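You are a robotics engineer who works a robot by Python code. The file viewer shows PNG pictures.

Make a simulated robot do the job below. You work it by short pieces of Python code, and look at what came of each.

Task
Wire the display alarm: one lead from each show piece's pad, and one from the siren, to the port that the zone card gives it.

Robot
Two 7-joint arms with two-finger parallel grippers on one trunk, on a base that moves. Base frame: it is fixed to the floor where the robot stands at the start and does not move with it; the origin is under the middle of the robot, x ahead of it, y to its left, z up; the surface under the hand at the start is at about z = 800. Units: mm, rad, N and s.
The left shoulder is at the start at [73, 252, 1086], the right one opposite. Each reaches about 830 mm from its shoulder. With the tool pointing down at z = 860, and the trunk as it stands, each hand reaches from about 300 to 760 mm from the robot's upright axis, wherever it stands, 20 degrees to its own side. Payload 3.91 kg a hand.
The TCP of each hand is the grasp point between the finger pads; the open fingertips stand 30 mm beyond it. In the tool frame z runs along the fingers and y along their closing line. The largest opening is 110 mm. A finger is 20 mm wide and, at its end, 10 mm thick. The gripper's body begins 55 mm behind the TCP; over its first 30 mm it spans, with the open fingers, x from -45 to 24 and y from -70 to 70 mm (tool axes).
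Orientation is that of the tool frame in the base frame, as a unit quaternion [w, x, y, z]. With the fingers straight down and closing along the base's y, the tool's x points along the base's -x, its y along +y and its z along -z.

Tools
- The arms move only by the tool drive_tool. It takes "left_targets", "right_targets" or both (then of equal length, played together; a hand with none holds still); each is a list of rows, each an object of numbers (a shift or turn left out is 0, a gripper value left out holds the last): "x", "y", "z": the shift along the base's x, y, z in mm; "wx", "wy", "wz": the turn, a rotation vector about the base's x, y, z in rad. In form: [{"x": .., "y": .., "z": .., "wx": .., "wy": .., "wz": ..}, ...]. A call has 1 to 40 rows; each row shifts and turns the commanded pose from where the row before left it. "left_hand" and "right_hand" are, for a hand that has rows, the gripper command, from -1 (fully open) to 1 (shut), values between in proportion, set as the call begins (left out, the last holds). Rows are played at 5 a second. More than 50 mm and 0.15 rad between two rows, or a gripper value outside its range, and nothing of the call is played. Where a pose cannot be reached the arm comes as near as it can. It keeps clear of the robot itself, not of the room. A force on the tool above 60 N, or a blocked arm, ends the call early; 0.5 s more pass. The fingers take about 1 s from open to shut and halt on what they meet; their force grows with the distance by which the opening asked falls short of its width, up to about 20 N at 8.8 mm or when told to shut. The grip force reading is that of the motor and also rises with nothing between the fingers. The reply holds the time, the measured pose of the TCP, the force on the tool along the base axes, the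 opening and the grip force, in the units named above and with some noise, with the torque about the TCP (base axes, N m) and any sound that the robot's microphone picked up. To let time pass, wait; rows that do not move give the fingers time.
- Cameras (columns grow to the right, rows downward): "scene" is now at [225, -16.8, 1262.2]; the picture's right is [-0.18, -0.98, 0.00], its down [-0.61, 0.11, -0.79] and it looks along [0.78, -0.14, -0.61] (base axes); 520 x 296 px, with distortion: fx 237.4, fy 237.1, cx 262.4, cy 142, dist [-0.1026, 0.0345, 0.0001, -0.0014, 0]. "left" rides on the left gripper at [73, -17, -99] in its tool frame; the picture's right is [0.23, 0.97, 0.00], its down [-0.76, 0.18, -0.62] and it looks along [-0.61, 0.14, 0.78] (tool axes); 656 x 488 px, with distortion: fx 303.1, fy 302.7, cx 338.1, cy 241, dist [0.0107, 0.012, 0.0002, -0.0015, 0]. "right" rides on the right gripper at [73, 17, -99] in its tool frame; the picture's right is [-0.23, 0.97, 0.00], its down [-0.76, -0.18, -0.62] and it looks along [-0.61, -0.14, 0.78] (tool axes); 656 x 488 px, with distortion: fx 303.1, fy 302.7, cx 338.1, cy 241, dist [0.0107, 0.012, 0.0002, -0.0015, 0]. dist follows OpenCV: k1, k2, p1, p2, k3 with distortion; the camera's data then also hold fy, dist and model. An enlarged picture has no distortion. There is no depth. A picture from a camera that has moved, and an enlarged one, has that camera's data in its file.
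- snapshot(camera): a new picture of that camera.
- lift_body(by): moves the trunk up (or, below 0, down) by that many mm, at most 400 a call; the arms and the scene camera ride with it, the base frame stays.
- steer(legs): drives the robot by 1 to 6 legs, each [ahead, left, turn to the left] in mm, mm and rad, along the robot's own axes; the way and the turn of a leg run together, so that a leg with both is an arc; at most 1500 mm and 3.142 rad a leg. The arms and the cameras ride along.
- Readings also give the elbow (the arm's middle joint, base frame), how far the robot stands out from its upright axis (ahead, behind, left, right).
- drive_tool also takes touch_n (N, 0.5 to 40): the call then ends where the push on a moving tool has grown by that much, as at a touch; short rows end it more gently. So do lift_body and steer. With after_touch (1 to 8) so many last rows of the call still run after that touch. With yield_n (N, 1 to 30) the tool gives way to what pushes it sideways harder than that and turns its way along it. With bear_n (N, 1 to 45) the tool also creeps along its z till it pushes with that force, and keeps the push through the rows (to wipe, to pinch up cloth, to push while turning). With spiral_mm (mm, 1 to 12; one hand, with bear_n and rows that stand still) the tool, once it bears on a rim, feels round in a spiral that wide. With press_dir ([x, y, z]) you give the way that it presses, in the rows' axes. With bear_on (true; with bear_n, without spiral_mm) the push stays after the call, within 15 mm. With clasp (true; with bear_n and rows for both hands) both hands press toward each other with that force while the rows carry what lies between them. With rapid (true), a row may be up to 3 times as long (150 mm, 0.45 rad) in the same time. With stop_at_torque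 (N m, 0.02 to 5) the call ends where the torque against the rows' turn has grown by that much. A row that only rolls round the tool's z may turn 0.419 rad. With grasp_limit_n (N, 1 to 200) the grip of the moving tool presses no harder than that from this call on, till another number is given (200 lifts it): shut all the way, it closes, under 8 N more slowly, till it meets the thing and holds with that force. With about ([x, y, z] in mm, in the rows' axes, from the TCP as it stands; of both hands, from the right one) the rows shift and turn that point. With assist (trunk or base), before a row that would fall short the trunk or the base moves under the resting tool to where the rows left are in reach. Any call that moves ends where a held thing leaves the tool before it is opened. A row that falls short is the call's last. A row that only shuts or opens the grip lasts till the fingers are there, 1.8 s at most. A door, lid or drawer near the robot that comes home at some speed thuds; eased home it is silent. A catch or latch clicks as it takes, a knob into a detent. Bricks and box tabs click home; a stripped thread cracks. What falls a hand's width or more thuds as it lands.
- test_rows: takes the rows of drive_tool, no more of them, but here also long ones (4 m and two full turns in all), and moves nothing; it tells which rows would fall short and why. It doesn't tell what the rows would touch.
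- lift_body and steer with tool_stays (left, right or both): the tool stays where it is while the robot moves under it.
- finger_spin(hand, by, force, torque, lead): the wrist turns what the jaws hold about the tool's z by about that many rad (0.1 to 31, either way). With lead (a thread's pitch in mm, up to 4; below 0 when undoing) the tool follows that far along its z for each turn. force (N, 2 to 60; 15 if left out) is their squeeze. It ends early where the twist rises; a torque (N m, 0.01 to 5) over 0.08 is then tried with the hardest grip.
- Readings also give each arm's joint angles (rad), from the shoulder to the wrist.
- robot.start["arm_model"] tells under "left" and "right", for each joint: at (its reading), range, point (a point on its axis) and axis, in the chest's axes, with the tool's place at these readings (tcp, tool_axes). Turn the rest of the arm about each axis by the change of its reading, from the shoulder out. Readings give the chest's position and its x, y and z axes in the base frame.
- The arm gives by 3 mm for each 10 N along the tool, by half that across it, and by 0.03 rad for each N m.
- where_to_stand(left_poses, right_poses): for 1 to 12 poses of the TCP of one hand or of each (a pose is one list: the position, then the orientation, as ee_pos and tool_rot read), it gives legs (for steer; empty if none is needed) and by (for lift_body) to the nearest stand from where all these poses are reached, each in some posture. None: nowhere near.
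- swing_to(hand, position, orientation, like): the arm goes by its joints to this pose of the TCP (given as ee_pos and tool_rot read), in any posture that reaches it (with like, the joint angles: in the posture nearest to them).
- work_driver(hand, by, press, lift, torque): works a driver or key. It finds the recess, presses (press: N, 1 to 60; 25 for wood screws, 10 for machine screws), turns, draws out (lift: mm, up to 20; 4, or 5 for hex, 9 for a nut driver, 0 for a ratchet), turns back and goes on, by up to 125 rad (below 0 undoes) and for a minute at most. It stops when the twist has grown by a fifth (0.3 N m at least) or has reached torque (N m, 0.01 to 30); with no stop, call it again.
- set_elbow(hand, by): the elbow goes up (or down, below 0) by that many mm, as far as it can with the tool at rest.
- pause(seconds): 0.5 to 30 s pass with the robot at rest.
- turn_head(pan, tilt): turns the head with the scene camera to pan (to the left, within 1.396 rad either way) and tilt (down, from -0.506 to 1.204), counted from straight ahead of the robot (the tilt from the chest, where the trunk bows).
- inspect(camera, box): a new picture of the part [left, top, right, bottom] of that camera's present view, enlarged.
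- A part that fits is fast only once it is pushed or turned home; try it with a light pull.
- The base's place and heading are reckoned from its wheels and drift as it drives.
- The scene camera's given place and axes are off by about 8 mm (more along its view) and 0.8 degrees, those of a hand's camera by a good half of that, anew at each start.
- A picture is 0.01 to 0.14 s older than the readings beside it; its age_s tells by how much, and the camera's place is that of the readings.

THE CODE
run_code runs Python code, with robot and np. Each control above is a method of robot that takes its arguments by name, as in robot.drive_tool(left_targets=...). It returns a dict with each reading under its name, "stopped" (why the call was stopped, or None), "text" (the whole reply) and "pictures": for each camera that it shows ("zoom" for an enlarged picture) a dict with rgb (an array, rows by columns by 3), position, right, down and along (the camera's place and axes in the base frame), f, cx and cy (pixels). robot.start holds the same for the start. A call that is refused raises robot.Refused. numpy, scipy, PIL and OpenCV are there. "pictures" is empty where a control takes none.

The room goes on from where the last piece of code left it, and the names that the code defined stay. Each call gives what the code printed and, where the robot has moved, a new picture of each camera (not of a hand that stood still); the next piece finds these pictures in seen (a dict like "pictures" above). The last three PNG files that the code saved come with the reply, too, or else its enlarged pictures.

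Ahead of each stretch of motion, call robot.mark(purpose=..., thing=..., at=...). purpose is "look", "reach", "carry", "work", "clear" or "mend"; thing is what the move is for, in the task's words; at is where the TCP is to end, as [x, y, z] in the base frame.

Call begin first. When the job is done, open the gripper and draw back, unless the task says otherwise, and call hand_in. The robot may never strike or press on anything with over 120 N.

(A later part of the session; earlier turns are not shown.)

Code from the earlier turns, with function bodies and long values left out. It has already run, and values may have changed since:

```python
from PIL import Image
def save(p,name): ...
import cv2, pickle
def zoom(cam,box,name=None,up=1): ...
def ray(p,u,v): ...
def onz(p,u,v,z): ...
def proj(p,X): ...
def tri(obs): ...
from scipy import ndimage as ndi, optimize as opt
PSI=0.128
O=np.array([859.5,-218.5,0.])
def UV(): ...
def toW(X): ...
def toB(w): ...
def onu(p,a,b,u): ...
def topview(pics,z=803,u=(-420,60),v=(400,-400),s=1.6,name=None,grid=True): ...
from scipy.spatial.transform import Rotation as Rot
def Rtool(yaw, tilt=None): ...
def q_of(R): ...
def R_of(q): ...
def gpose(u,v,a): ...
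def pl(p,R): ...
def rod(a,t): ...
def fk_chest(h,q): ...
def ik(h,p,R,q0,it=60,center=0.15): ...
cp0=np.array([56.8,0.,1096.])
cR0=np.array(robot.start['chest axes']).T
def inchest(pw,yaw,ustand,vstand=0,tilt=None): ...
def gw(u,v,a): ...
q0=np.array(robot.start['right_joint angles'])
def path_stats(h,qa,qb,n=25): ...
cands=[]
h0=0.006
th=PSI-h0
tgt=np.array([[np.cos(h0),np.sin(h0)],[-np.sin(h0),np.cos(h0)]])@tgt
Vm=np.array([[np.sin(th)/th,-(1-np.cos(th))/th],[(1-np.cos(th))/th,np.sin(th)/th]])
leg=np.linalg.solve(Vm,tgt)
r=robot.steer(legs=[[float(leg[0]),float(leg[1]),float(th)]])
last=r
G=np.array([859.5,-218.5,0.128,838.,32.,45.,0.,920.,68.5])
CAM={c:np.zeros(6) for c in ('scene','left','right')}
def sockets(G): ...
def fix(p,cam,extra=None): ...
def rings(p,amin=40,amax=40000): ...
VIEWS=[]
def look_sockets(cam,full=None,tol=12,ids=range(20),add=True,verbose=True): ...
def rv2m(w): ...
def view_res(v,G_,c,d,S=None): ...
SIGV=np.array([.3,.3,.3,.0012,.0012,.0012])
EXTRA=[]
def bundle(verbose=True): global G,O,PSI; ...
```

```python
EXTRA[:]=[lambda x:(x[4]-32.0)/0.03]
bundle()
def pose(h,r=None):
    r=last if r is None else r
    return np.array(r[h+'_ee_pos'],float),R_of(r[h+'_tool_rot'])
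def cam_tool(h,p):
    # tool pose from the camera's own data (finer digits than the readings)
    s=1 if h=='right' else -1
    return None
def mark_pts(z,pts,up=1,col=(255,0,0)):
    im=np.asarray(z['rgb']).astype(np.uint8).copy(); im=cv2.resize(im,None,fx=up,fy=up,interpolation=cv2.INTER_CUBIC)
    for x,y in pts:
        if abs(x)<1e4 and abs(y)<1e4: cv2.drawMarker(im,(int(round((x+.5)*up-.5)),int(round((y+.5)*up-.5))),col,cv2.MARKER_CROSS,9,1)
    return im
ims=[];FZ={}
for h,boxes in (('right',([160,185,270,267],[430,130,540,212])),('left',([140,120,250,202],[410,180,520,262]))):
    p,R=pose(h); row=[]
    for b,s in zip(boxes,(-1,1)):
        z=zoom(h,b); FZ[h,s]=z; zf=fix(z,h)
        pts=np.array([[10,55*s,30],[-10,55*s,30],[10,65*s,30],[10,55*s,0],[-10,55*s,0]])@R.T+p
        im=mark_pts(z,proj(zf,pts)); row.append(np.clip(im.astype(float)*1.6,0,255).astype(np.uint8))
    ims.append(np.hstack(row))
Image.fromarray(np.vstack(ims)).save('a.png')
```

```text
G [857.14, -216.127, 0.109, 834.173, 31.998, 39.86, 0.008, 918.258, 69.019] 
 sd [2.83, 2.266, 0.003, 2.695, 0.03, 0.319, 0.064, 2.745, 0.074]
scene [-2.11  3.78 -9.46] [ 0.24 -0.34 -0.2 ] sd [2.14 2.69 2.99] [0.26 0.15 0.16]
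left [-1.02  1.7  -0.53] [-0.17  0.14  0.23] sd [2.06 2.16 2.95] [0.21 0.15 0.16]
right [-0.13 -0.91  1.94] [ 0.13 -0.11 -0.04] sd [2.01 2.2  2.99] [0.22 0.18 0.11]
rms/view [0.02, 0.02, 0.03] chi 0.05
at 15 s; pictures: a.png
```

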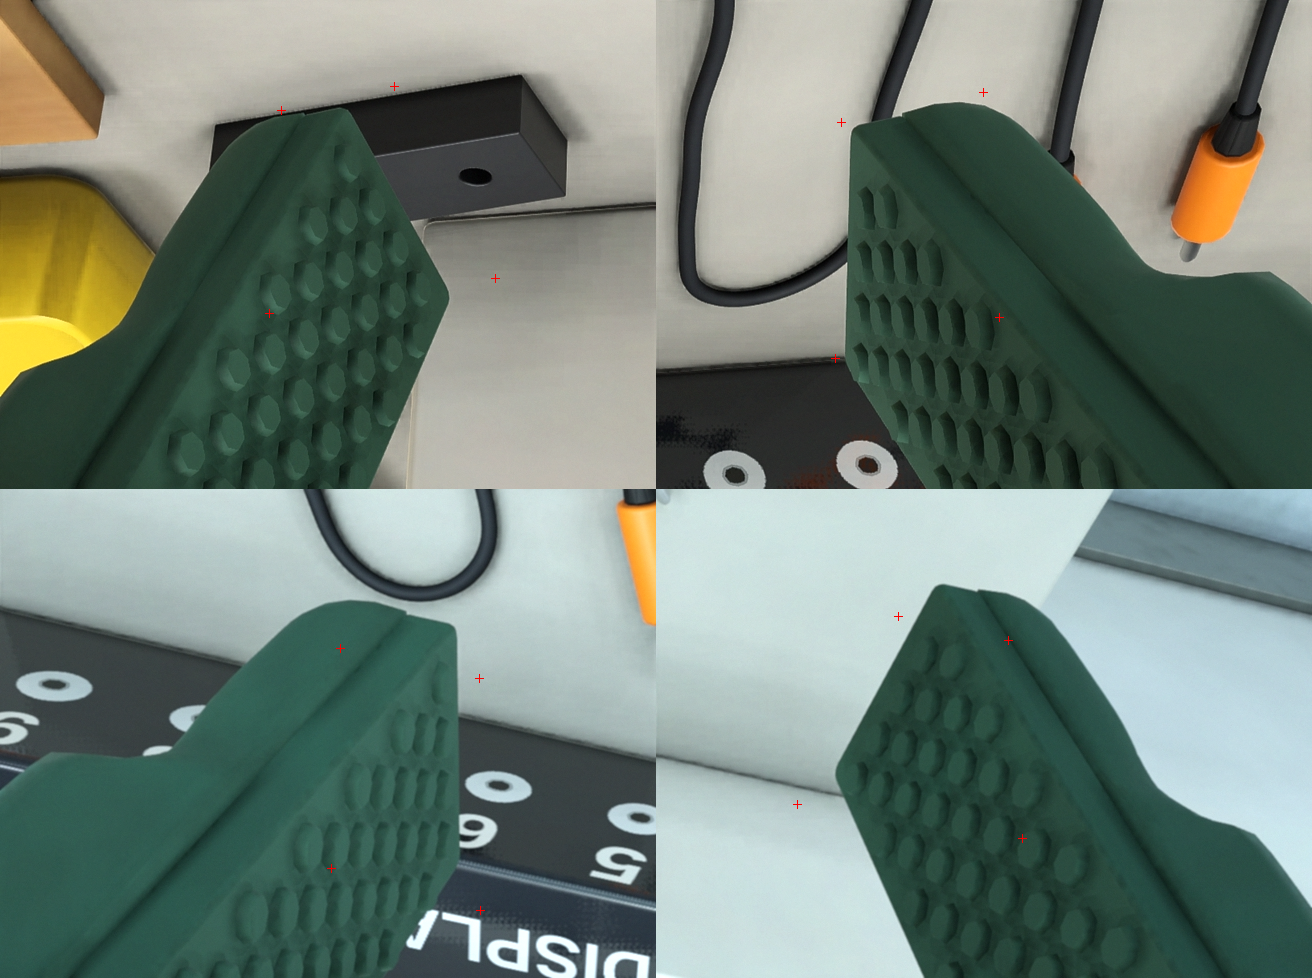

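```python
FC={('right',-1):[(346,108),(450,298)],('right',1):[(195,125),(189,368)],('left',-1):[(457,135),(459,379)],('left',1):[(284,94),(178,284)]}
FOB=[]
for (h,s),c in FC.items():
    p,R=pose(h); z=FZ[h,s]
    for (a,b),x in zip(c,(9.8,-9.8)):
        FOB.append((h,np.array(z['position']),np.array([z['right'],z['down'],z['along']]),R@np.array([x,55.3*s,29.8])+p,np.array([(a-z['cx'])/z['f'],(b-z['cy'])/z['f']])))
def fres(x):
    out=[]
    for h,pos,R,X,xy in FOB:
        e=x[15:21] if h=='left' else x[21:27]
        c=rv2m(e[3:])@R@(X-pos-R.T@e[:3]); out.append((c[:2]/c[2]-xy)*c[2]/0.4)
    return np.concatenate(out)
EXTRA[:]=[lambda x:(x[4]-32.0)/0.03,fres]
bundle()
print(fres(np.r_[G,CAM['scene'],CAM['left'],CAM['right']])*0.4)
def scene_tiles(box=(90,100,450,285),nx=3,ny=3):
    l,t,r_,b=box; w=(r_-l)/nx; h=(b-t)/ny; out=[]
    for i in range(nx):
        for j in range(ny):
            out.append(fix(zoom('scene',[max(0,l+i*w-5),max(0,t+j*h-5),min(520,l+(i+1)*w+5),min(296,t+(j+1)*h+5)]),'scene'))
    return out
T0=scene_tiles(); _=topview(T0,z=806,name='a.png')
Ra=fix(zoom('right',[340,120,450,202]),'right'); La=fix(zoom('left',[85,55,195,137]),'left')
Image.fromarray(np.hstack([Ra['rgb'],La['rgb']]).astype(np.uint8)).save('b.png')
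```

```text
G [861.682, -214.987, 0.105, 830.941, 31.98, 39.863, 0.027, 914.988, 68.98] 
 sd [0.832, 0.471, 0.002, 0.781, 0.028, 0.29, 0.061, 0.863, 0.069]
scene [-4.21  2.15 -3.7 ] [ 0.26 -0.46 -0.35] sd [0.94 2.1  0.74] [0.24 0.11 0.11]
left [-1.64  4.09  5.3 ] [-0.22  0.24  0.09] sd [0.36 0.51 0.46] [0.19 0.12 0.09]
right [ 1.86 -2.85  7.13] [ 0.2   0.03 -0.13] sd [0.36 0.54 0.44] [0.19 0.11 0.08]
rms/view [0.02, 0.03, 0.03] chi 0.13
[ 0.03 -0.2   0.29  0.02  0.08  0.08  0.07 -0.11 -0.22  0.17 -0.1   0.04 -0.1  -0.24 -0.02  0.12]
at 15 s; pictures: a.png, b.png
```

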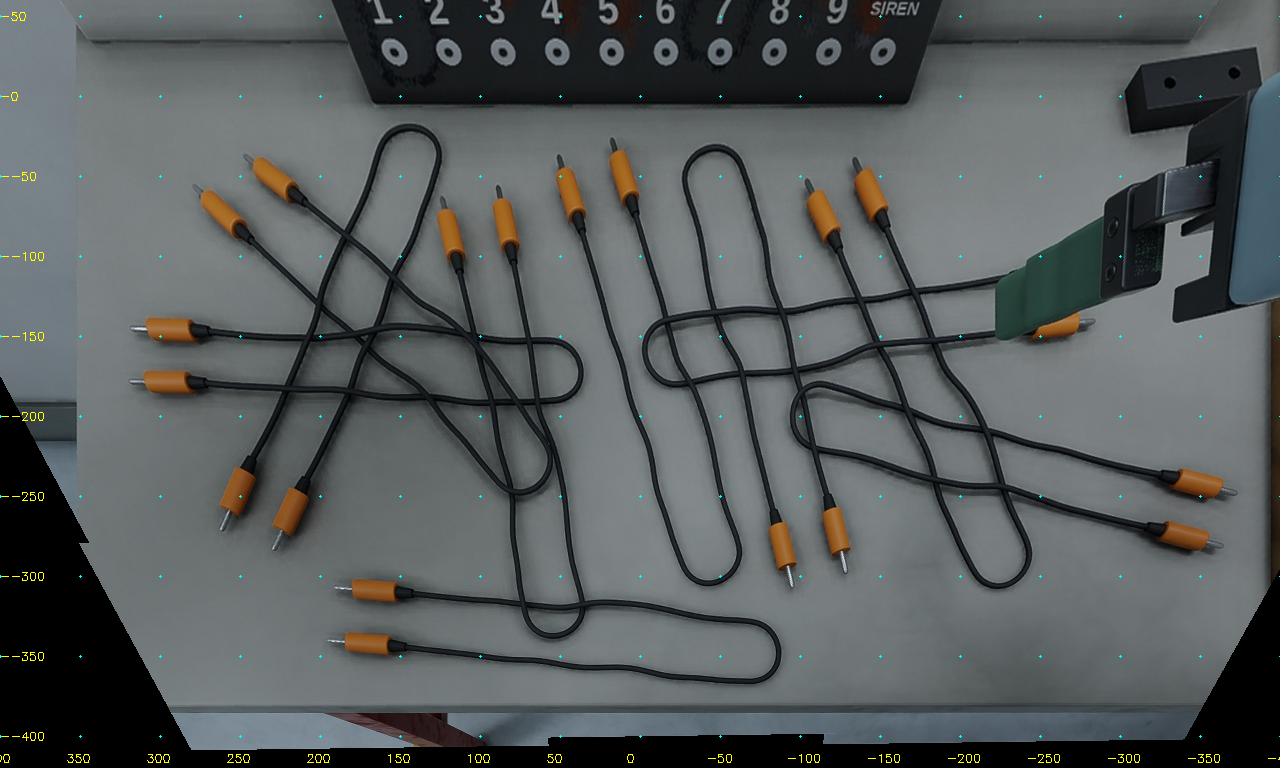

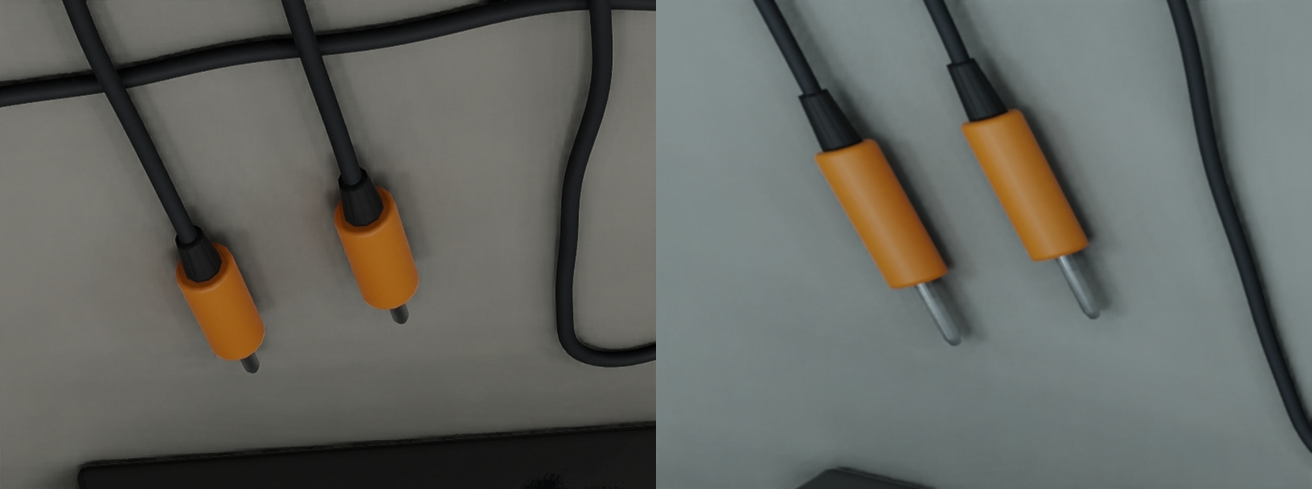

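```python
PR,PL,PIN=6.5,28.,14.; ZT=797.
def orange(p):
    im=np.asarray(p['rgb']).astype(np.float32); return (im[...,0]-im[...,2])/(im.sum(2)+30)
def omask(p,up=2):
    im=cv2.resize(np.asarray(p['rgb']).astype(np.float32),None,fx=up,fy=up,interpolation=cv2.INTER_CUBIC)
    im=cv2.GaussianBlur(im,(0,0),1.0)
    R_,G_,B_=im[...,0],im[...,1],im[...,2]
    return ((R_-B_)/(R_+G_+B_+30)>0.2)&(G_<0.8*R_)&(G_>0.33*R_)&(R_>55)
def axis_of(yaw,pit): return np.array([np.cos(yaw)*np.cos(pit),np.sin(yaw)*np.cos(pit),np.sin(pit)])
_a=np.linspace(0,2*np.pi,48,endpoint=False)
def cyl(c,ax,r,L,e=1.0):
    n1=np.cross(ax,[0,0,1.]); n1/=np.linalg.norm(n1); n2=np.cross(ax,n1); C=np.outer(np.cos(_a),n1)+np.outer(np.sin(_a),n2)
    return np.concatenate([c+s*ax*l+C*rr for s in (-1,1) for l,rr in ((L/2,r-e),(L/2-0.3*e,r-0.3*e),(L/2-e,r))])
_D=np.c_[np.cos(_a),np.sin(_a)]
def blob_at(p,c,up=2):
    m=omask(p,up); lab,n=ndi.label(m); px=proj(p,c)[0]*up+(up-1)/2
    if n==0: return None
    cs=np.array(ndi.center_of_mass(m,lab,range(1,n+1)))[:,::-1]; ar=ndi.sum(m,lab,range(1,n+1))
    dep=(c-p['position'])@p['along']; sc=p['f']/dep*up
    d=np.linalg.norm(cs-px,axis=1)/sc+np.where(ar/sc**2<40,1e3,0); k=int(np.argmin(d))
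    if d[k]>14: return None
    yy,xx=np.nonzero(lab==k+1); P=(np.c_[xx,yy]-(up-1)/2)/up
    return (P@_D.T).max(0)+0.5/up, sc/up
def zoom_at(cam,X,mm=45,full=None,name=None,up=1):
    if full is None: full=robot.snapshot(camera=cam)['pictures'][cam]
    pf=fix(full,cam); px=proj(pf,X)[0]; dep=(np.array(X)-pf['position'])@pf['along']; H,W=full['rgb'].shape[:2]
    if dep<20 or not(0<px[0]<W and 0<px[1]<H): return None
    bw=min(W,max(W/6,2*mm*full['f']/dep)); bh=bw*H/W
    l=np.clip(px[0]-bw/2,0,W-bw); t=np.clip(px[1]-bh/2,0,H-bh)
    return fix(zoom(cam,[l,t,l+bw,t+bh],name,up),cam)
def fit_plug(pics,c0,yaw0,free_size=False,zsig=0.5,psig=0.02):
    obs=[(p,blob_at(p,c0)) for p in pics if p is not None]; obs=[(p,b) for p,b in obs if b is not None]
    if not obs: return None
    def f(x):
        r,L=(x[5],x[6]) if free_size else (PR,PL)
        P=cyl(x[:3],axis_of(x[3],x[4]),r,L)
        return np.concatenate([((proj(p,P)@_D.T).max(0)-b[0])/b[1]/0.15/np.sqrt(6) for p,b in obs]+[[(x[2]-ZT-r)/zsig,x[4]/psig]])
    x0=np.r_[c0,yaw0,0,PR,PL] if free_size else np.r_[c0,yaw0,0]
    s=opt.least_squares(f,x0,loss='soft_l1',x_scale=[1,1,1,.03,.03,1,1][:len(x0)])
    rms=[round(float(np.sqrt((s.fun[48*i:48*i+48]**2).mean())*0.15*np.sqrt(6)),2) for i in range(len(obs))]
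    return s.x,rms
def draw_plug(p,x,up=1):
    im=cv2.resize(np.asarray(p['rgb']).astype(np.uint8),None,fx=up,fy=up,interpolation=cv2.INTER_CUBIC); ax=axis_of(x[3],x[4])
    hull=cv2.convexHull((((proj(p,cyl(x[:3],ax,PR,PL))+.5)*up-.5)*8).astype(np.int32)); cv2.polylines(im,[hull],True,(0,255,0),1,cv2.LINE_AA,3)
    t=(proj(p,x[:3]+ax*(PL/2+PIN))[0]+.5)*up-.5; cv2.drawMarker(im,(int(round(t[0])),int(round(t[1]))),(255,0,0),cv2.MARKER_CROSS,7,1); return im
fulls={c:robot.snapshot(camera=c)['pictures'][c] for c in CAM}
out=[]
for n,(u,v,a),cams in (('G1',(-73,-114,22),CAM),('G2',(-58,-143,22),CAM),('D1',(-86,118,10),('scene','left')),('F2',(-50,10,14),('scene','left')),('H1',(-110,-255,-85),('right',))):
    c=toB([u,v,803.5]); pics=[zoom_at(k,c,full=fulls[k]) for k in cams]
    x,rms=fit_plug(pics,c,np.radians(a)+PSI,free_size=True,zsig=20,psig=0.2)
    print(n,toW(x[:3]),np.degrees([x[3]-PSI,x[4]]),x[5:],rms)
    if n=='G1': out=[cv2.resize(draw_plug(p,x),(656,400)) for p in pics[1:]]
Image.fromarray(np.hstack(out)).save('a.png')
print(toW(tri([(Ra,252,373),(La,955-656,345)])[0]),toW(tri([(Ra,402,323),(La,1096-656,319)])[0]))
```

```text
G1 [ -75.2  -114.48  805.99] [24.35 -1.55] [ 5.94 26.  ] [0.26, 0.27, 0.43]
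G2 [ -61.89 -144.12  805.9 ] [23.99 -1.73] [ 5.98 26.  ] [0.25, 0.27, 0.4]
D1 [-87.39 118.07 805.79] [13.5  -3.29] [ 5.94 26.18] [0.3, 0.16]
F2 [-51.01  10.07 805.68] [17.15 -0.4 ] [ 5.94 26.15] [0.28, 0.18]
H1 [-107.47 -254.11  802.54] [-84.82   2.13] [ 5.95 26.66] [0.06]
[ -37.52 -133.83  805.36] [ -50.87 -103.57  805.15]
at 15 s; pictures: a.png
```

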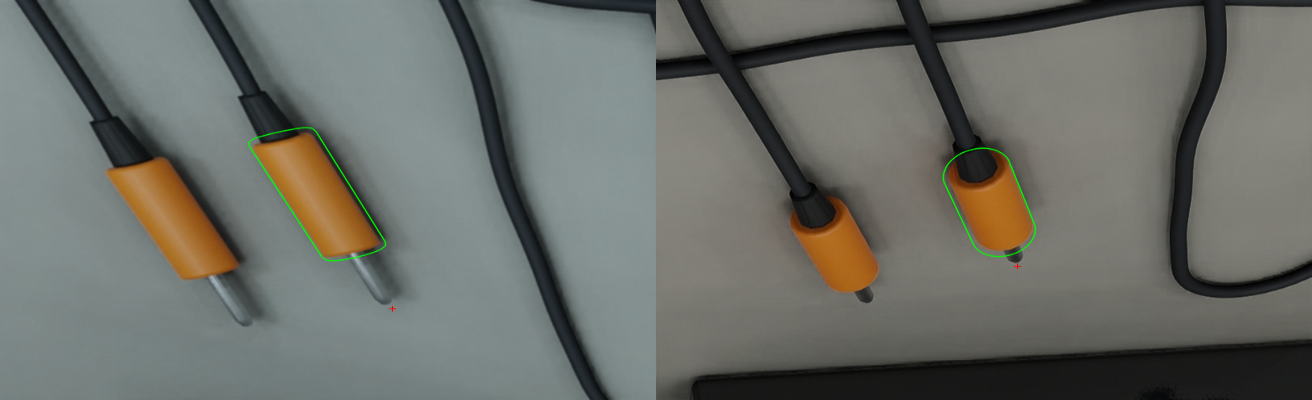

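```python
PR,PL,PIN,ZT=6.0,26.,13.8,799.8
TILT=np.radians(25); FWD,DOWN=13.0,26.4
from scipy.spatial.transform import Slerp
def gcmd(w): return float(np.clip(1-2*w/110.,-1,1))
def plan(p0,R0,wps,rots=None,vmax=36,wmax=0.125,rad=40,nmin=2,ease=True):
    """wps: list of positions; rots: list of (fraction of the way, R). Rounded corners, eased ends."""
    P=[np.array(p0,float)]+[np.array(w,float) for w in wps]; C=[P[0]]
    for i in range(1,len(P)-1):
        a,b=P[i-1]-P[i],P[i+1]-P[i]; la,lb=np.linalg.norm(a),np.linalg.norm(b)
        ra=min(rad,la*(0.5 if i>1 else 0.7)); rb=min(rad,lb*(0.5 if i<len(P)-2 else 0.7))
        A=P[i]+a/max(la,1e-9)*ra; B=P[i]+b/max(lb,1e-9)*rb
        C+=[(1-t)**2*A+2*t*(1-t)*P[i]+t*t*B for t in np.linspace(0,1,9)]
    C=np.array(C+[P[-1]]); s=np.r_[0,np.cumsum(np.linalg.norm(np.diff(C,axis=0),axis=1)+1e-9)]; Ltot=s[-1]
    f=np.linspace(0,1,401); X=np.stack([np.interp(f*Ltot,s,C[:,k]) for k in range(3)],1)
    ks=[(0.,R0)]+list(rots or []); 
    if ks[-1][0]<1: ks.append((1.,ks[-1][1]))
    Rs=Slerp([k[0] for k in ks],Rot.from_matrix([k[1] for k in ks]))(f)
    dr=(Rs[1:]*Rs[:-1].inv()).magnitude(); ds=np.linalg.norm(np.diff(X,axis=0),axis=1)
    fm=(f[1:]+f[:-1])/2; v=np.full(400,float(vmax))
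    if ease: v=np.minimum(v,np.minimum(np.sqrt(2*16*fm*Ltot+30),np.sqrt(2*7*(1-fm)*Ltot+6)))
    dt=np.maximum(ds/v,dr/wmax); dt=ndi.uniform_filter1d(dt,31,mode='nearest'); dt=np.maximum(dt,np.maximum(ds/47,dr/0.142))
    T=np.r_[0,np.cumsum(dt)]+np.arange(401)*1e-12; n=max(nmin,int(np.ceil(T[-1])))
    ff=np.interp(np.linspace(0,T[-1],n+1),T,f)
    Xs=np.stack([np.interp(ff,f,X[:,k]) for k in range(3)],1); Rr=Slerp(f,Rs)(np.clip(ff,0,1))
    W=(Rr[1:]*Rr[:-1].inv()).as_rotvec(); D=np.diff(Xs,axis=0)
    return [dict(x=float(d[0]),y=float(d[1]),z=float(d[2]),wx=float(w[0]),wy=float(w[1]),wz=float(w[2])) for d,w in zip(D,W)]
def brief(h,r=None):
    r=last if r is None else r; p,R=pose(h,r); U,V=UV(); F=np.array(r[h+'_ft_force'])
    yaw=np.degrees(np.arctan2(-R[0,1],R[1,1])-PSI)
    print(f"t={r['t']} {h} W={toW(p)} yaw={yaw:.1f} tilt={np.degrees(np.arccos(-R[2,2])):.1f} F(u,v,z)={np.array([F@U,F@V,F[2]])} open={r[h+'_opening']} gf={r[h+'_grip_force']} q={np.array(r[h+'_joint angles'])} elbow={toW(r[h+'_elbow']).round()} stop={r['stopped']}")
    ex=[l for l in r['text'].split('\n') if not l.startswith(('t:','left_','right_','trunk','robot x','stands','chest','head'))]
    if any(ex): print('   ',' | '.join(ex))
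def drive(h,rows,w=None,quiet=False,**kw):
    global last
    if w is not None: kw[h+'_hand']=gcmd(w)
    for i in range(0,len(rows),40):
        last=robot.drive_tool(**{h+'_targets':rows[i:i+40]},**kw)
        if last['stopped']: break
    if not quiet: brief(h)
    return last
def test(h,rows):
    k=max(1,int(np.ceil(len(rows)/40))); out=[]
    for i in range(0,len(rows),k):
        d=np.zeros(3);R=Rot.identity()
        for r_ in rows[i:i+k]: d+=[r_.get(a,0) for a in 'xyz']; R=Rot.from_rotvec([r_.get(a,0) for a in('wx','wy','wz')])*R
        w=R.as_rotvec(); out.append(dict(x=d[0],y=d[1],z=d[2],wx=w[0],wy=w[1],wz=w[2]))
    t=robot.test_rows(**{h+'_targets':[{a:float(b) for a,b in o.items()} for o in out]})['text']; print('test:',t); return t
def grasp_pose(x):
    R=Rtool(x[3]); return np.array([x[0]-FWD*np.cos(x[3]),x[1]-FWD*np.sin(x[3]),ZT+PR+DOWN]),R
def find_plug(u,v,a,cams=('scene',),name=None,**kw):
    c=toB([u,v,ZT+PR]); pics=[zoom_at(k,c) for k in cams]
    x,rms=fit_plug(pics,c,np.radians(a)+PSI,**kw)
    print('plug',toW(x[:3]),np.degrees([x[3]-PSI,x[4]]),rms)
    if name: Image.fromarray(np.hstack([cv2.resize(draw_plug(p,x),(int(400*p['rgb'].shape[1]/p['rgb'].shape[0]),400)) for p in pics if p is not None])).save(name)
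    return x
xg=find_plug(-75,-114,24,cams=('scene','right','left'))
pg,Rg=grasp_pose(xg); p,R=pose('right')
pre=pg+np.array([0,0,30.])-8*axis_of(xg[3],0)
rows=plan(p,R,[pre+np.array([0,0,45.])-25*axis_of(xg[3],0),pre],[(0.8,Rg)])
print(len(rows)); test('right',rows)
```

```text
plug [ -75.14 -114.48  805.93] [24.17 -1.74] [0.27, 0.42, 0.27]
10
test: every row is in reach
at 15 s; pictures: scene, 088_zoom.png, 090_zoom.png, 092_zoom.png
```

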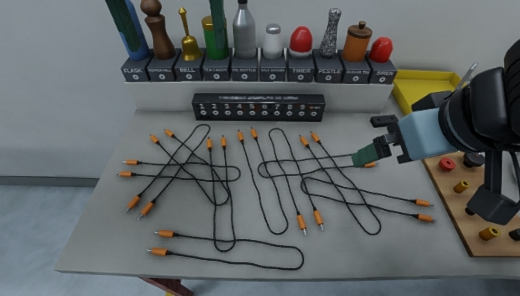

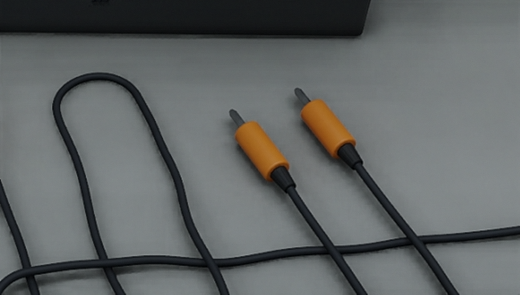

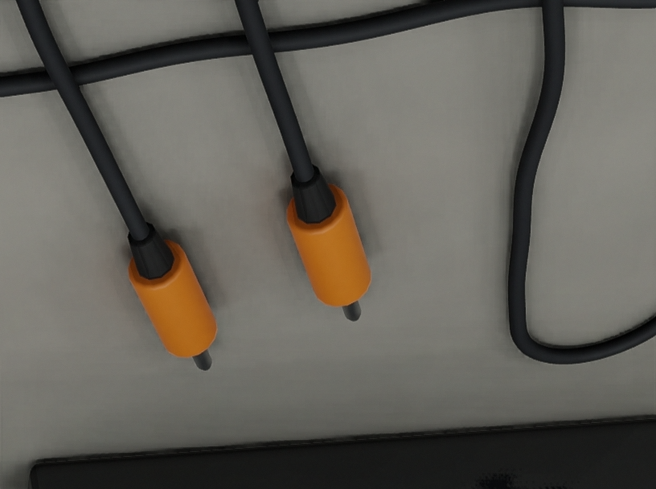

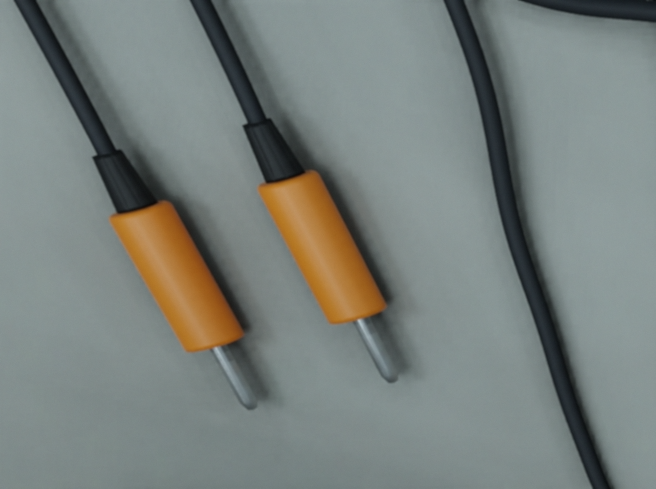

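```python
robot.mark(purpose='reach',thing='plug of the sugar tin lead',at=pg.tolist())
drive('right',rows,w=22); print('aim',toW(pre))
look_sockets('right'); bundle()
xg2=find_plug(*toW(xg[:3])[:2],24,cams=('right',),name='a.png',zsig=3,psig=0.1)
```

```text
t=17.3 right W=[ -92.55 -123.27  863.6 ] yaw=24.2 tilt=25.1 F(u,v,z)=[ 0.06 -0.41  0.7 ] open=22.5 gf=0.0 q=[ 1.73  0.56 -1.23  1.79 -2.15  1.44 -2.41] elbow=[-308. -424.  985.] stop=None
    right joints allow a turn about the tool's z of: [5.934, -0.698]
aim [ -94.3  -123.07  862.2 ]
right rings {0: 1.3, 1: 1.4, 2: 1.5, 3: 1.7, 4: 1.8, 5: 1.9}
G [860.893, -214.296, 0.107, 830.268, 31.987, 40.107, 0.031, 914.228, 69.005] 
 sd [0.603, 0.45, 0.002, 0.509, 0.026, 0.208, 0.061, 0.541, 0.065]
scene [-4.21  1.87 -3.95] [ 0.38 -0.4  -0.28] sd [0.93 2.06 0.73] [0.22 0.11 0.1 ]
left [-1.79  4.43  5.38] [-0.37  0.16  0.13] sd [0.35 0.44 0.43] [0.14 0.11 0.09]
right [ 1.48 -2.39  7.07] [ 0.03 -0.09 -0.05] sd [0.34 0.42 0.43] [0.15 0.11 0.07]
rms/view [0.02, 0.04, 0.03, 0.06] chi 0.27
plug [ -74.84 -113.03  804.74] [24.2  -1.22] [0.19]
at 17 s; pictures: scene, right, a.png
```

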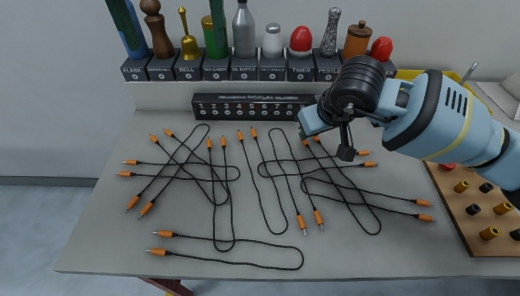

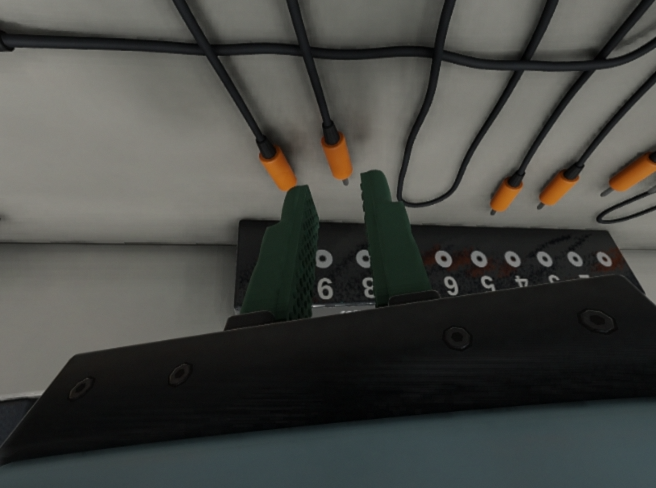

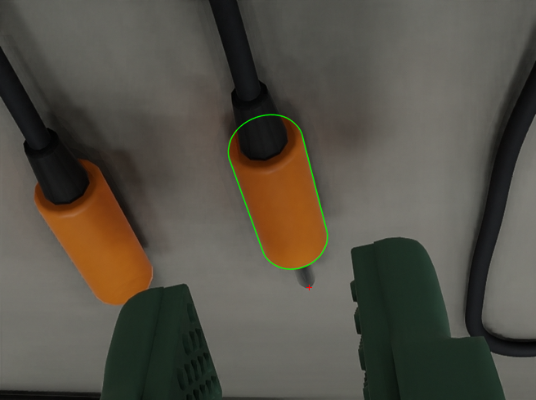

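```python
ZT=798.8
Rraw_pre=zoom('right',[285,110,395,192])
pg,Rg=grasp_pose(xg2); p,R=pose('right')
rows=plan(p,R,[pg],[(1,Rg)],vmax=12)
drive('right',rows,touch_n=5); print('aim',toW(pg))
z2=zoom('right',[290,140,400,222],'a.png',2)
x3,rms=fit_plug([fix(Rraw_pre,'right')],xg2[:3],xg2[3],zsig=3,psig=0.1); print(toW(x3[:3]),rms)
Image.fromarray(draw_plug(fix(z2,'right'),x3,2)).save('a.png')
```

```text
t=19.2 right W=[ -88.28 -117.85  831.3 ] yaw=24.4 tilt=25.1 F(u,v,z)=[0.34 0.37 0.4 ] open=22.5 gf=0.1 q=[ 1.69  0.55 -1.26  1.75 -2.2   1.38 -2.41] elbow=[-313. -420.  972.] stop=None
    right joints allow a turn about the tool's z of: [5.934, -0.698]
aim [ -86.7  -118.36  831.2 ]
[ -74.28 -112.84  804.23] [0.19]
at 19 s; pictures: scene, right, a.png
```

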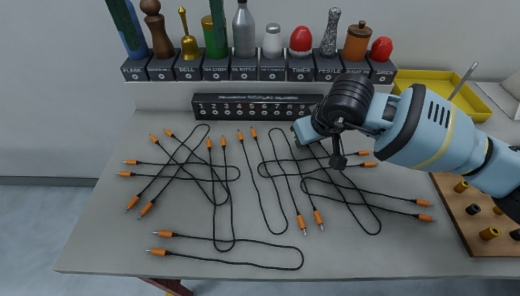

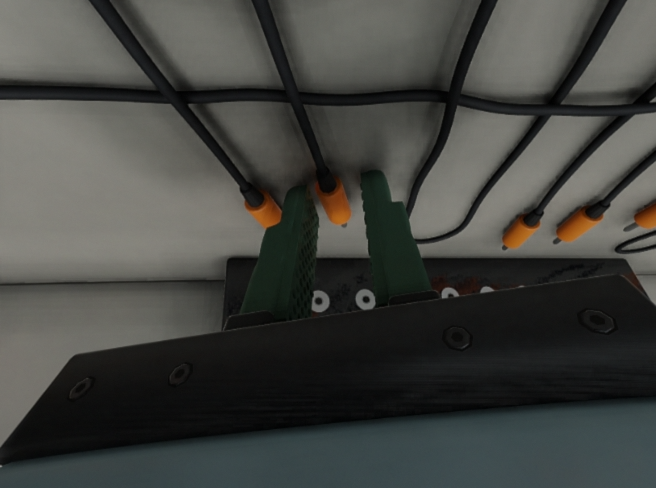

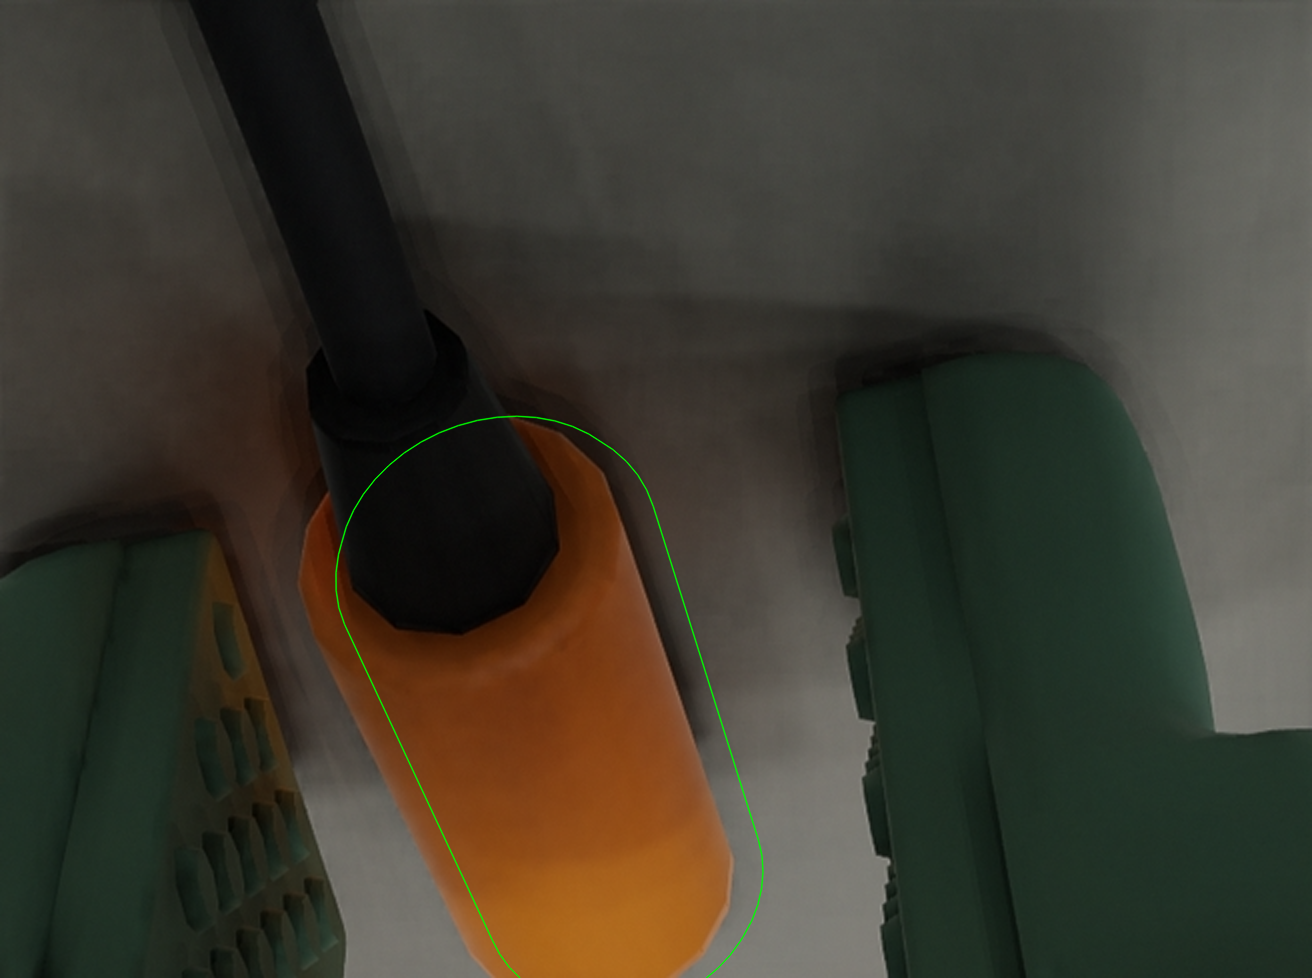

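```python
def tool_from_cam(h,raw):
    """tool pose that belongs to a raw picture's camera data"""
    Rc=np.array([raw['right'],raw['down'],raw['along']]).T; t,Rt=HE[h]
    R=Rot.from_matrix(Rc@Rt.T).as_matrix(); return np.array(raw['position'])-R@t,R
HE={}
for h in ('left','right'):
    raw=robot.snapshot(camera=h); pic=raw['pictures'][h]; 
    rr=raw if h+'_ee_pos' in raw else last
    p,R=pose(h,rr); HE[h]=(R.T@(np.array(pic['position'])-p),R.T@np.array([pic['right'],pic['down'],pic['along']]).T); print(h,HE[h][0],np.round(HE[h][1].T,4).tolist(),list(raw.keys())[:5])
p,R=pose('right')
za=zoom_at('right',xg2[:3],mm=25); x4,rms=fit_plug([za],xg2[:3],xg2[3],zsig=3,psig=0.1); print(toW(x4[:3]),np.degrees(x4[3:]-[PSI,0]),rms,'in level hand frame',Rot.from_euler('z',-xg2[3]).apply(x4[:3]-p))
look_sockets('right',add=False)
drive('right',[dict(x=0.)],w=0)
zb=zoom_at('right',xg2[:3],mm=25)
Image.fromarray(np.hstack([draw_plug(za,x4),draw_plug(zb,x4)])).save('a.png')
```

```text
left [  72.58  -15.89 -100.19] [[0.2269, 0.974, -0.0004], [-0.7635, 0.1776, -0.6208], [-0.6046, 0.1412, 0.7839]] ['stopped', 'text', 'taken', 'pictures']
right [ 72.78  15.43 -98.64] [[-0.2289, 0.9734, 0.003], [-0.7615, -0.1772, -0.6233], [-0.6063, -0.1449, 0.7819]] ['stopped', 'text', 'taken', 'pictures']
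[ -74.85 -114.29  804.77] [24.14 -1.54] [0.2] in level hand frame [ 13.71  -2.25 -26.53]
right rings {7: 0.1}
t=19.7 right W=[ -88.09 -117.97  831.3 ] yaw=24.4 tilt=24.5 F(u,v,z)=[-0.32  0.74  0.  ] open=10.8 gf=20.0 q=[ 1.69  0.55 -1.25  1.75 -2.19  1.39 -2.42] elbow=[-311. -419.  968.] stop=None
    right joints allow a turn about the tool's z of: [5.934, -0.698]
at 20 s; pictures: scene, right, a.png
```

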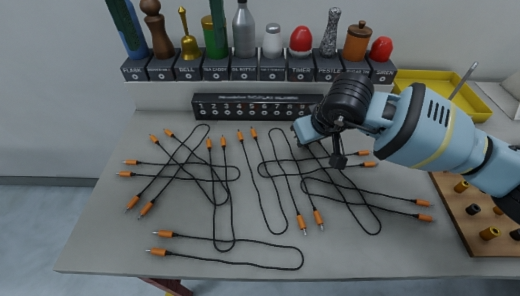

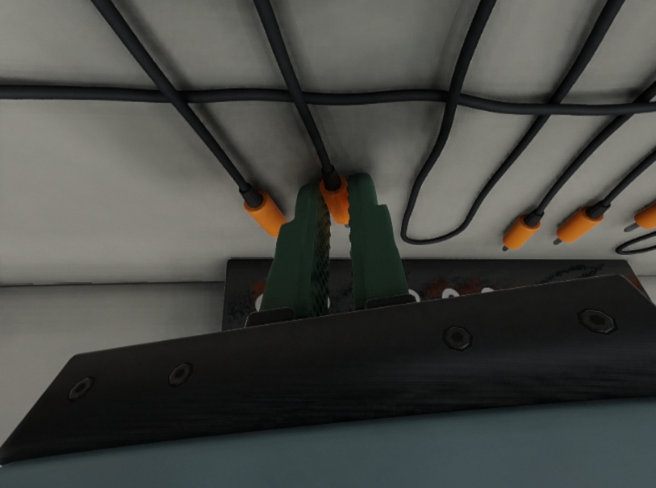

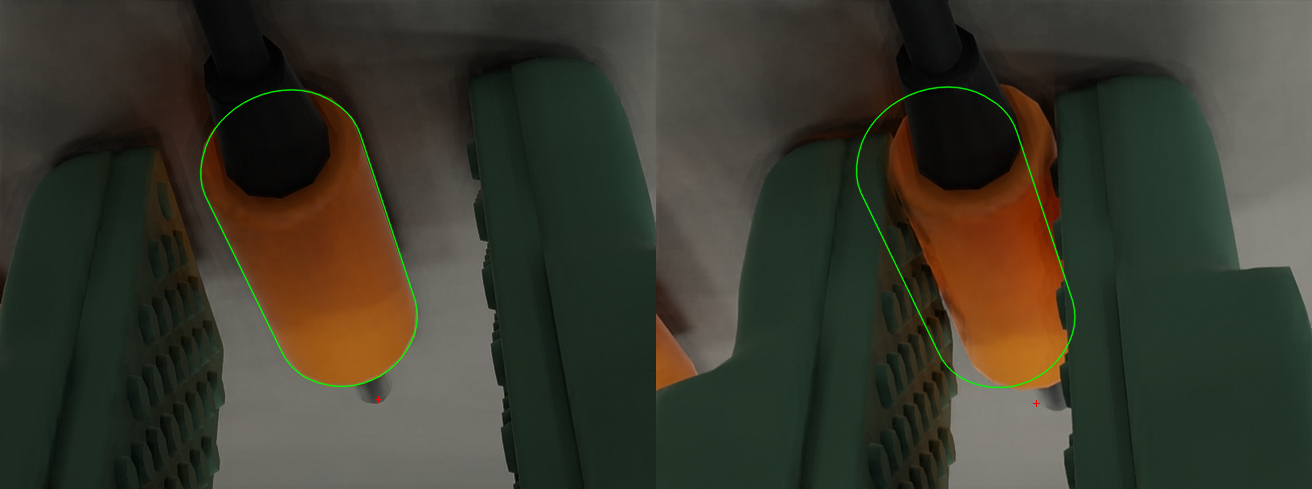

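```python
def he(h,r,pic):
    p,R=pose(h,r); return R.T@(np.array(pic['position'])-p), np.round((R.T@np.array([pic['right'],pic['down'],pic['along']]).T).T,4).ravel().tolist()
for h in ('left','right'):
    print('start',h,*he(h,robot.start,robot.start['pictures'][h]))
    print('steer',h,r['t'],list(r['pictures']), *(he(h,r,r['pictures'][h]) if h in r['pictures'] else ()))
    print('steer-later',h,*he(h,r,fulls[h]))
print(last['t'],list(last['pictures']))
for h in last['pictures']:
    if h!='scene': print(h,*he(h,last,last['pictures'][h]))
for h in ('left','right'):
    s=robot.snapshot(camera=h); print(s['text'],s['taken']); print(h,*he(h,last,s['pictures'][h]),s['pictures'][h]['position'])
print([ (v['cam'],v['d'][:3],np.degrees(v['d'][3:])) for v in VIEWS])
print(last['text'])
```

```text
start left [  71.43  -16.06 -100.14] [0.2258, 0.9743, 0.0003, -0.7623, 0.177, -0.6226, -0.6066, 0.1403, 0.7826]
steer left 15.1 []
steer-later left [ 73.96 -15.61 -98.39] [0.2266, 0.974, -0.0025, -0.7631, 0.176, -0.6219, -0.6052, 0.1428, 0.783]
start right [ 74.2  17.3 -99.5] [-0.2257, 0.9742, 0.0006, -0.7622, -0.1762, -0.6229, -0.6068, -0.141, 0.7823]
steer right 15.1 []
steer-later right [ 72.65  14.48 -99.67] [-0.2233, 0.9747, -0.0004, -0.763, -0.1751, -0.6223, -0.6065, -0.1386, 0.7829]
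19.7 []
taken 
left [  72.58  -15.89 -100.09] [0.2269, 0.974, -0.0004, -0.7636, 0.1776, -0.6208, -0.6046, 0.1412, 0.784] [ 632.6 -149.4 1217.1]
taken 
right [ 72.71  15.73 -99.58] [-0.2288, 0.9735, 0.0007, -0.7613, -0.1785, -0.6233, -0.6067, -0.1431, 0.782] [ 685.3 -382.   891.7]
[('scene', array([-0.01,  0.01, -0.01]), array([ 0.01, -0.01, -0.  ])), ('left', array([ 0.63, -0.07,  0.04]), array([-0.03, -0.05, -0.  ])), ('right', array([0.05, 0.07, 0.14]), array([ 0.02,  0.07, -0.04])), ('right', array([-1.14,  0.04, -0.15]), array([-0.  , -0.01,  0.05]))]
t: 19.7
left_ee_pos: [702.9, -124.2, 1117.3]
left_tool_rot: [0.002, -0.065, 0.998, 0.0]
left_ft_force: [-0.1, 0.0, 0.0]
left_mean force: [0.31, 0.03, -0.04]
left_moment: [0.03, 0.0, 0.03]
left_opening: 110.3
left_grip_force: 0.1
left_joint angles: [2.419, 0.412, -1.339, 1.428, -1.323, 1.953, -2.042]
left_elbow: [518.4, 94.2, 1189.5]
right_ee_pos: [785.9, -341.0, 831.3]
right_tool_rot: [0.205, -0.257, 0.943, 0.056]
right_ft_force: [-0.4, 0.7, 0.0]
right_mean force: [0.22, -0.02, -0.14]
right_moment: [-0.02, 0.01, 0.01]
right_opening: 10.8
right_grip_force: 20.0
right_joint angles: [1.689, 0.545, -1.255, 1.745, -2.19, 1.388, -2.419]
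right_elbow: [596.3, -664.5, 968.0]
right joints allow a turn about the tool's z of: [5.934, -0.698]
trunk travel left (down, up): [-349.0, 165.0]
robot x, y, heading: [195.6, -309.8, 0.129]
stands out: [607.0, 307.0, 432.0, 472.0]
chest position: [251.5, -303.0, 1093.8]
chest axes: [[0.8512, 0.1101, -0.5132], [-0.1283, 0.9917, 0.0], [0.509, 0.0658, 0.8583]]
head pan, tilt: [0.0, 0.852]
at 20 s; pictures: none, as the robot has not moved
```

```python
def _ortho(M): return Rot.from_matrix(M).as_matrix()
HE={'left':(np.array([73.,-16.5,-99.3]),_ortho(np.array([0.2258,0.9743,0,-0.7625,0.177,-0.6222,-0.606,0.1406,0.783]).reshape(3,3).T)),
    'right':(np.array([73.,16.5,-99.3]),_ortho(np.array([-0.2258,0.9743,0,-0.7625,-0.177,-0.6222,-0.606,-0.1406,0.783]).reshape(3,3).T))}
HAND={}   # plug centre and axis in the tool frame
def set_inhand_level(h,fwd=FWD,down=DOWN,pitch=-0.025):
    R=Rtool(0.); HAND[h]=(R.T@np.array([fwd,0,-down]),R.T@axis_of(0,pitch))
def insert_pose(h,k,gap):
    c,a=HAND[h]; U,V=UV()
    y=np.array([0,1.,0])-a*a[1]; y/=np.linalg.norm(y)
    R=np.c_[U,V,[0,0,1.]]@np.c_[a,y,np.cross(a,y)].T
    return sockets(G)[k]-U*gap-R@(c+a*(PL/2+PIN)),R
set_inhand_level('right',13.7,26.5)
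U,V=UV(); p,R=pose('right'); pi_,Ri=insert_pose('right',6,7)
print(toW(pi_))
rows=plan(p,R,[p+[0,0,30]-3*U,pi_-U*18+[0,0,2],pi_],[(0.1,R),(0.8,Ri)],vmax=25,rad=25)
print(len(rows))
robot.mark(purpose='carry',thing='plug of the sugar tin lead to port 7',at=insert_pose('right',6,-PIN)[0].tolist())
drive('right',rows)
v=look_sockets('right',add=False)
za=zoom_at('right',sockets(G)[6]-U*18,mm=30); zl=zoom_at('left',sockets(G)[6]-U*15,mm=30)
Image.fromarray(np.hstack([za['rgb'],zl['rgb']]).astype(np.uint8)).save('a.png')
```

```text
[-48.16 -47.98 856.42]
7
t=21.5 right W=[-46.36 -48.73 856.1 ] yaw=0.2 tilt=26.8 F(u,v,z)=[ 0.18 -0.22  0.1 ] open=10.8 gf=20.3 q=[ 1.77  0.24 -1.27  1.47 -2.34  1.54 -2.  ] elbow=[-277. -321.  985.] stop=None
    right joints allow a turn about the tool's z of: [5.411, -1.222]
right rings {2: 2.0, 3: 2.1, 4: 2.1, 5: 2.2, 8: 2.5, 9: 2.5}
at 22 s; pictures: scene, right, a.png
```

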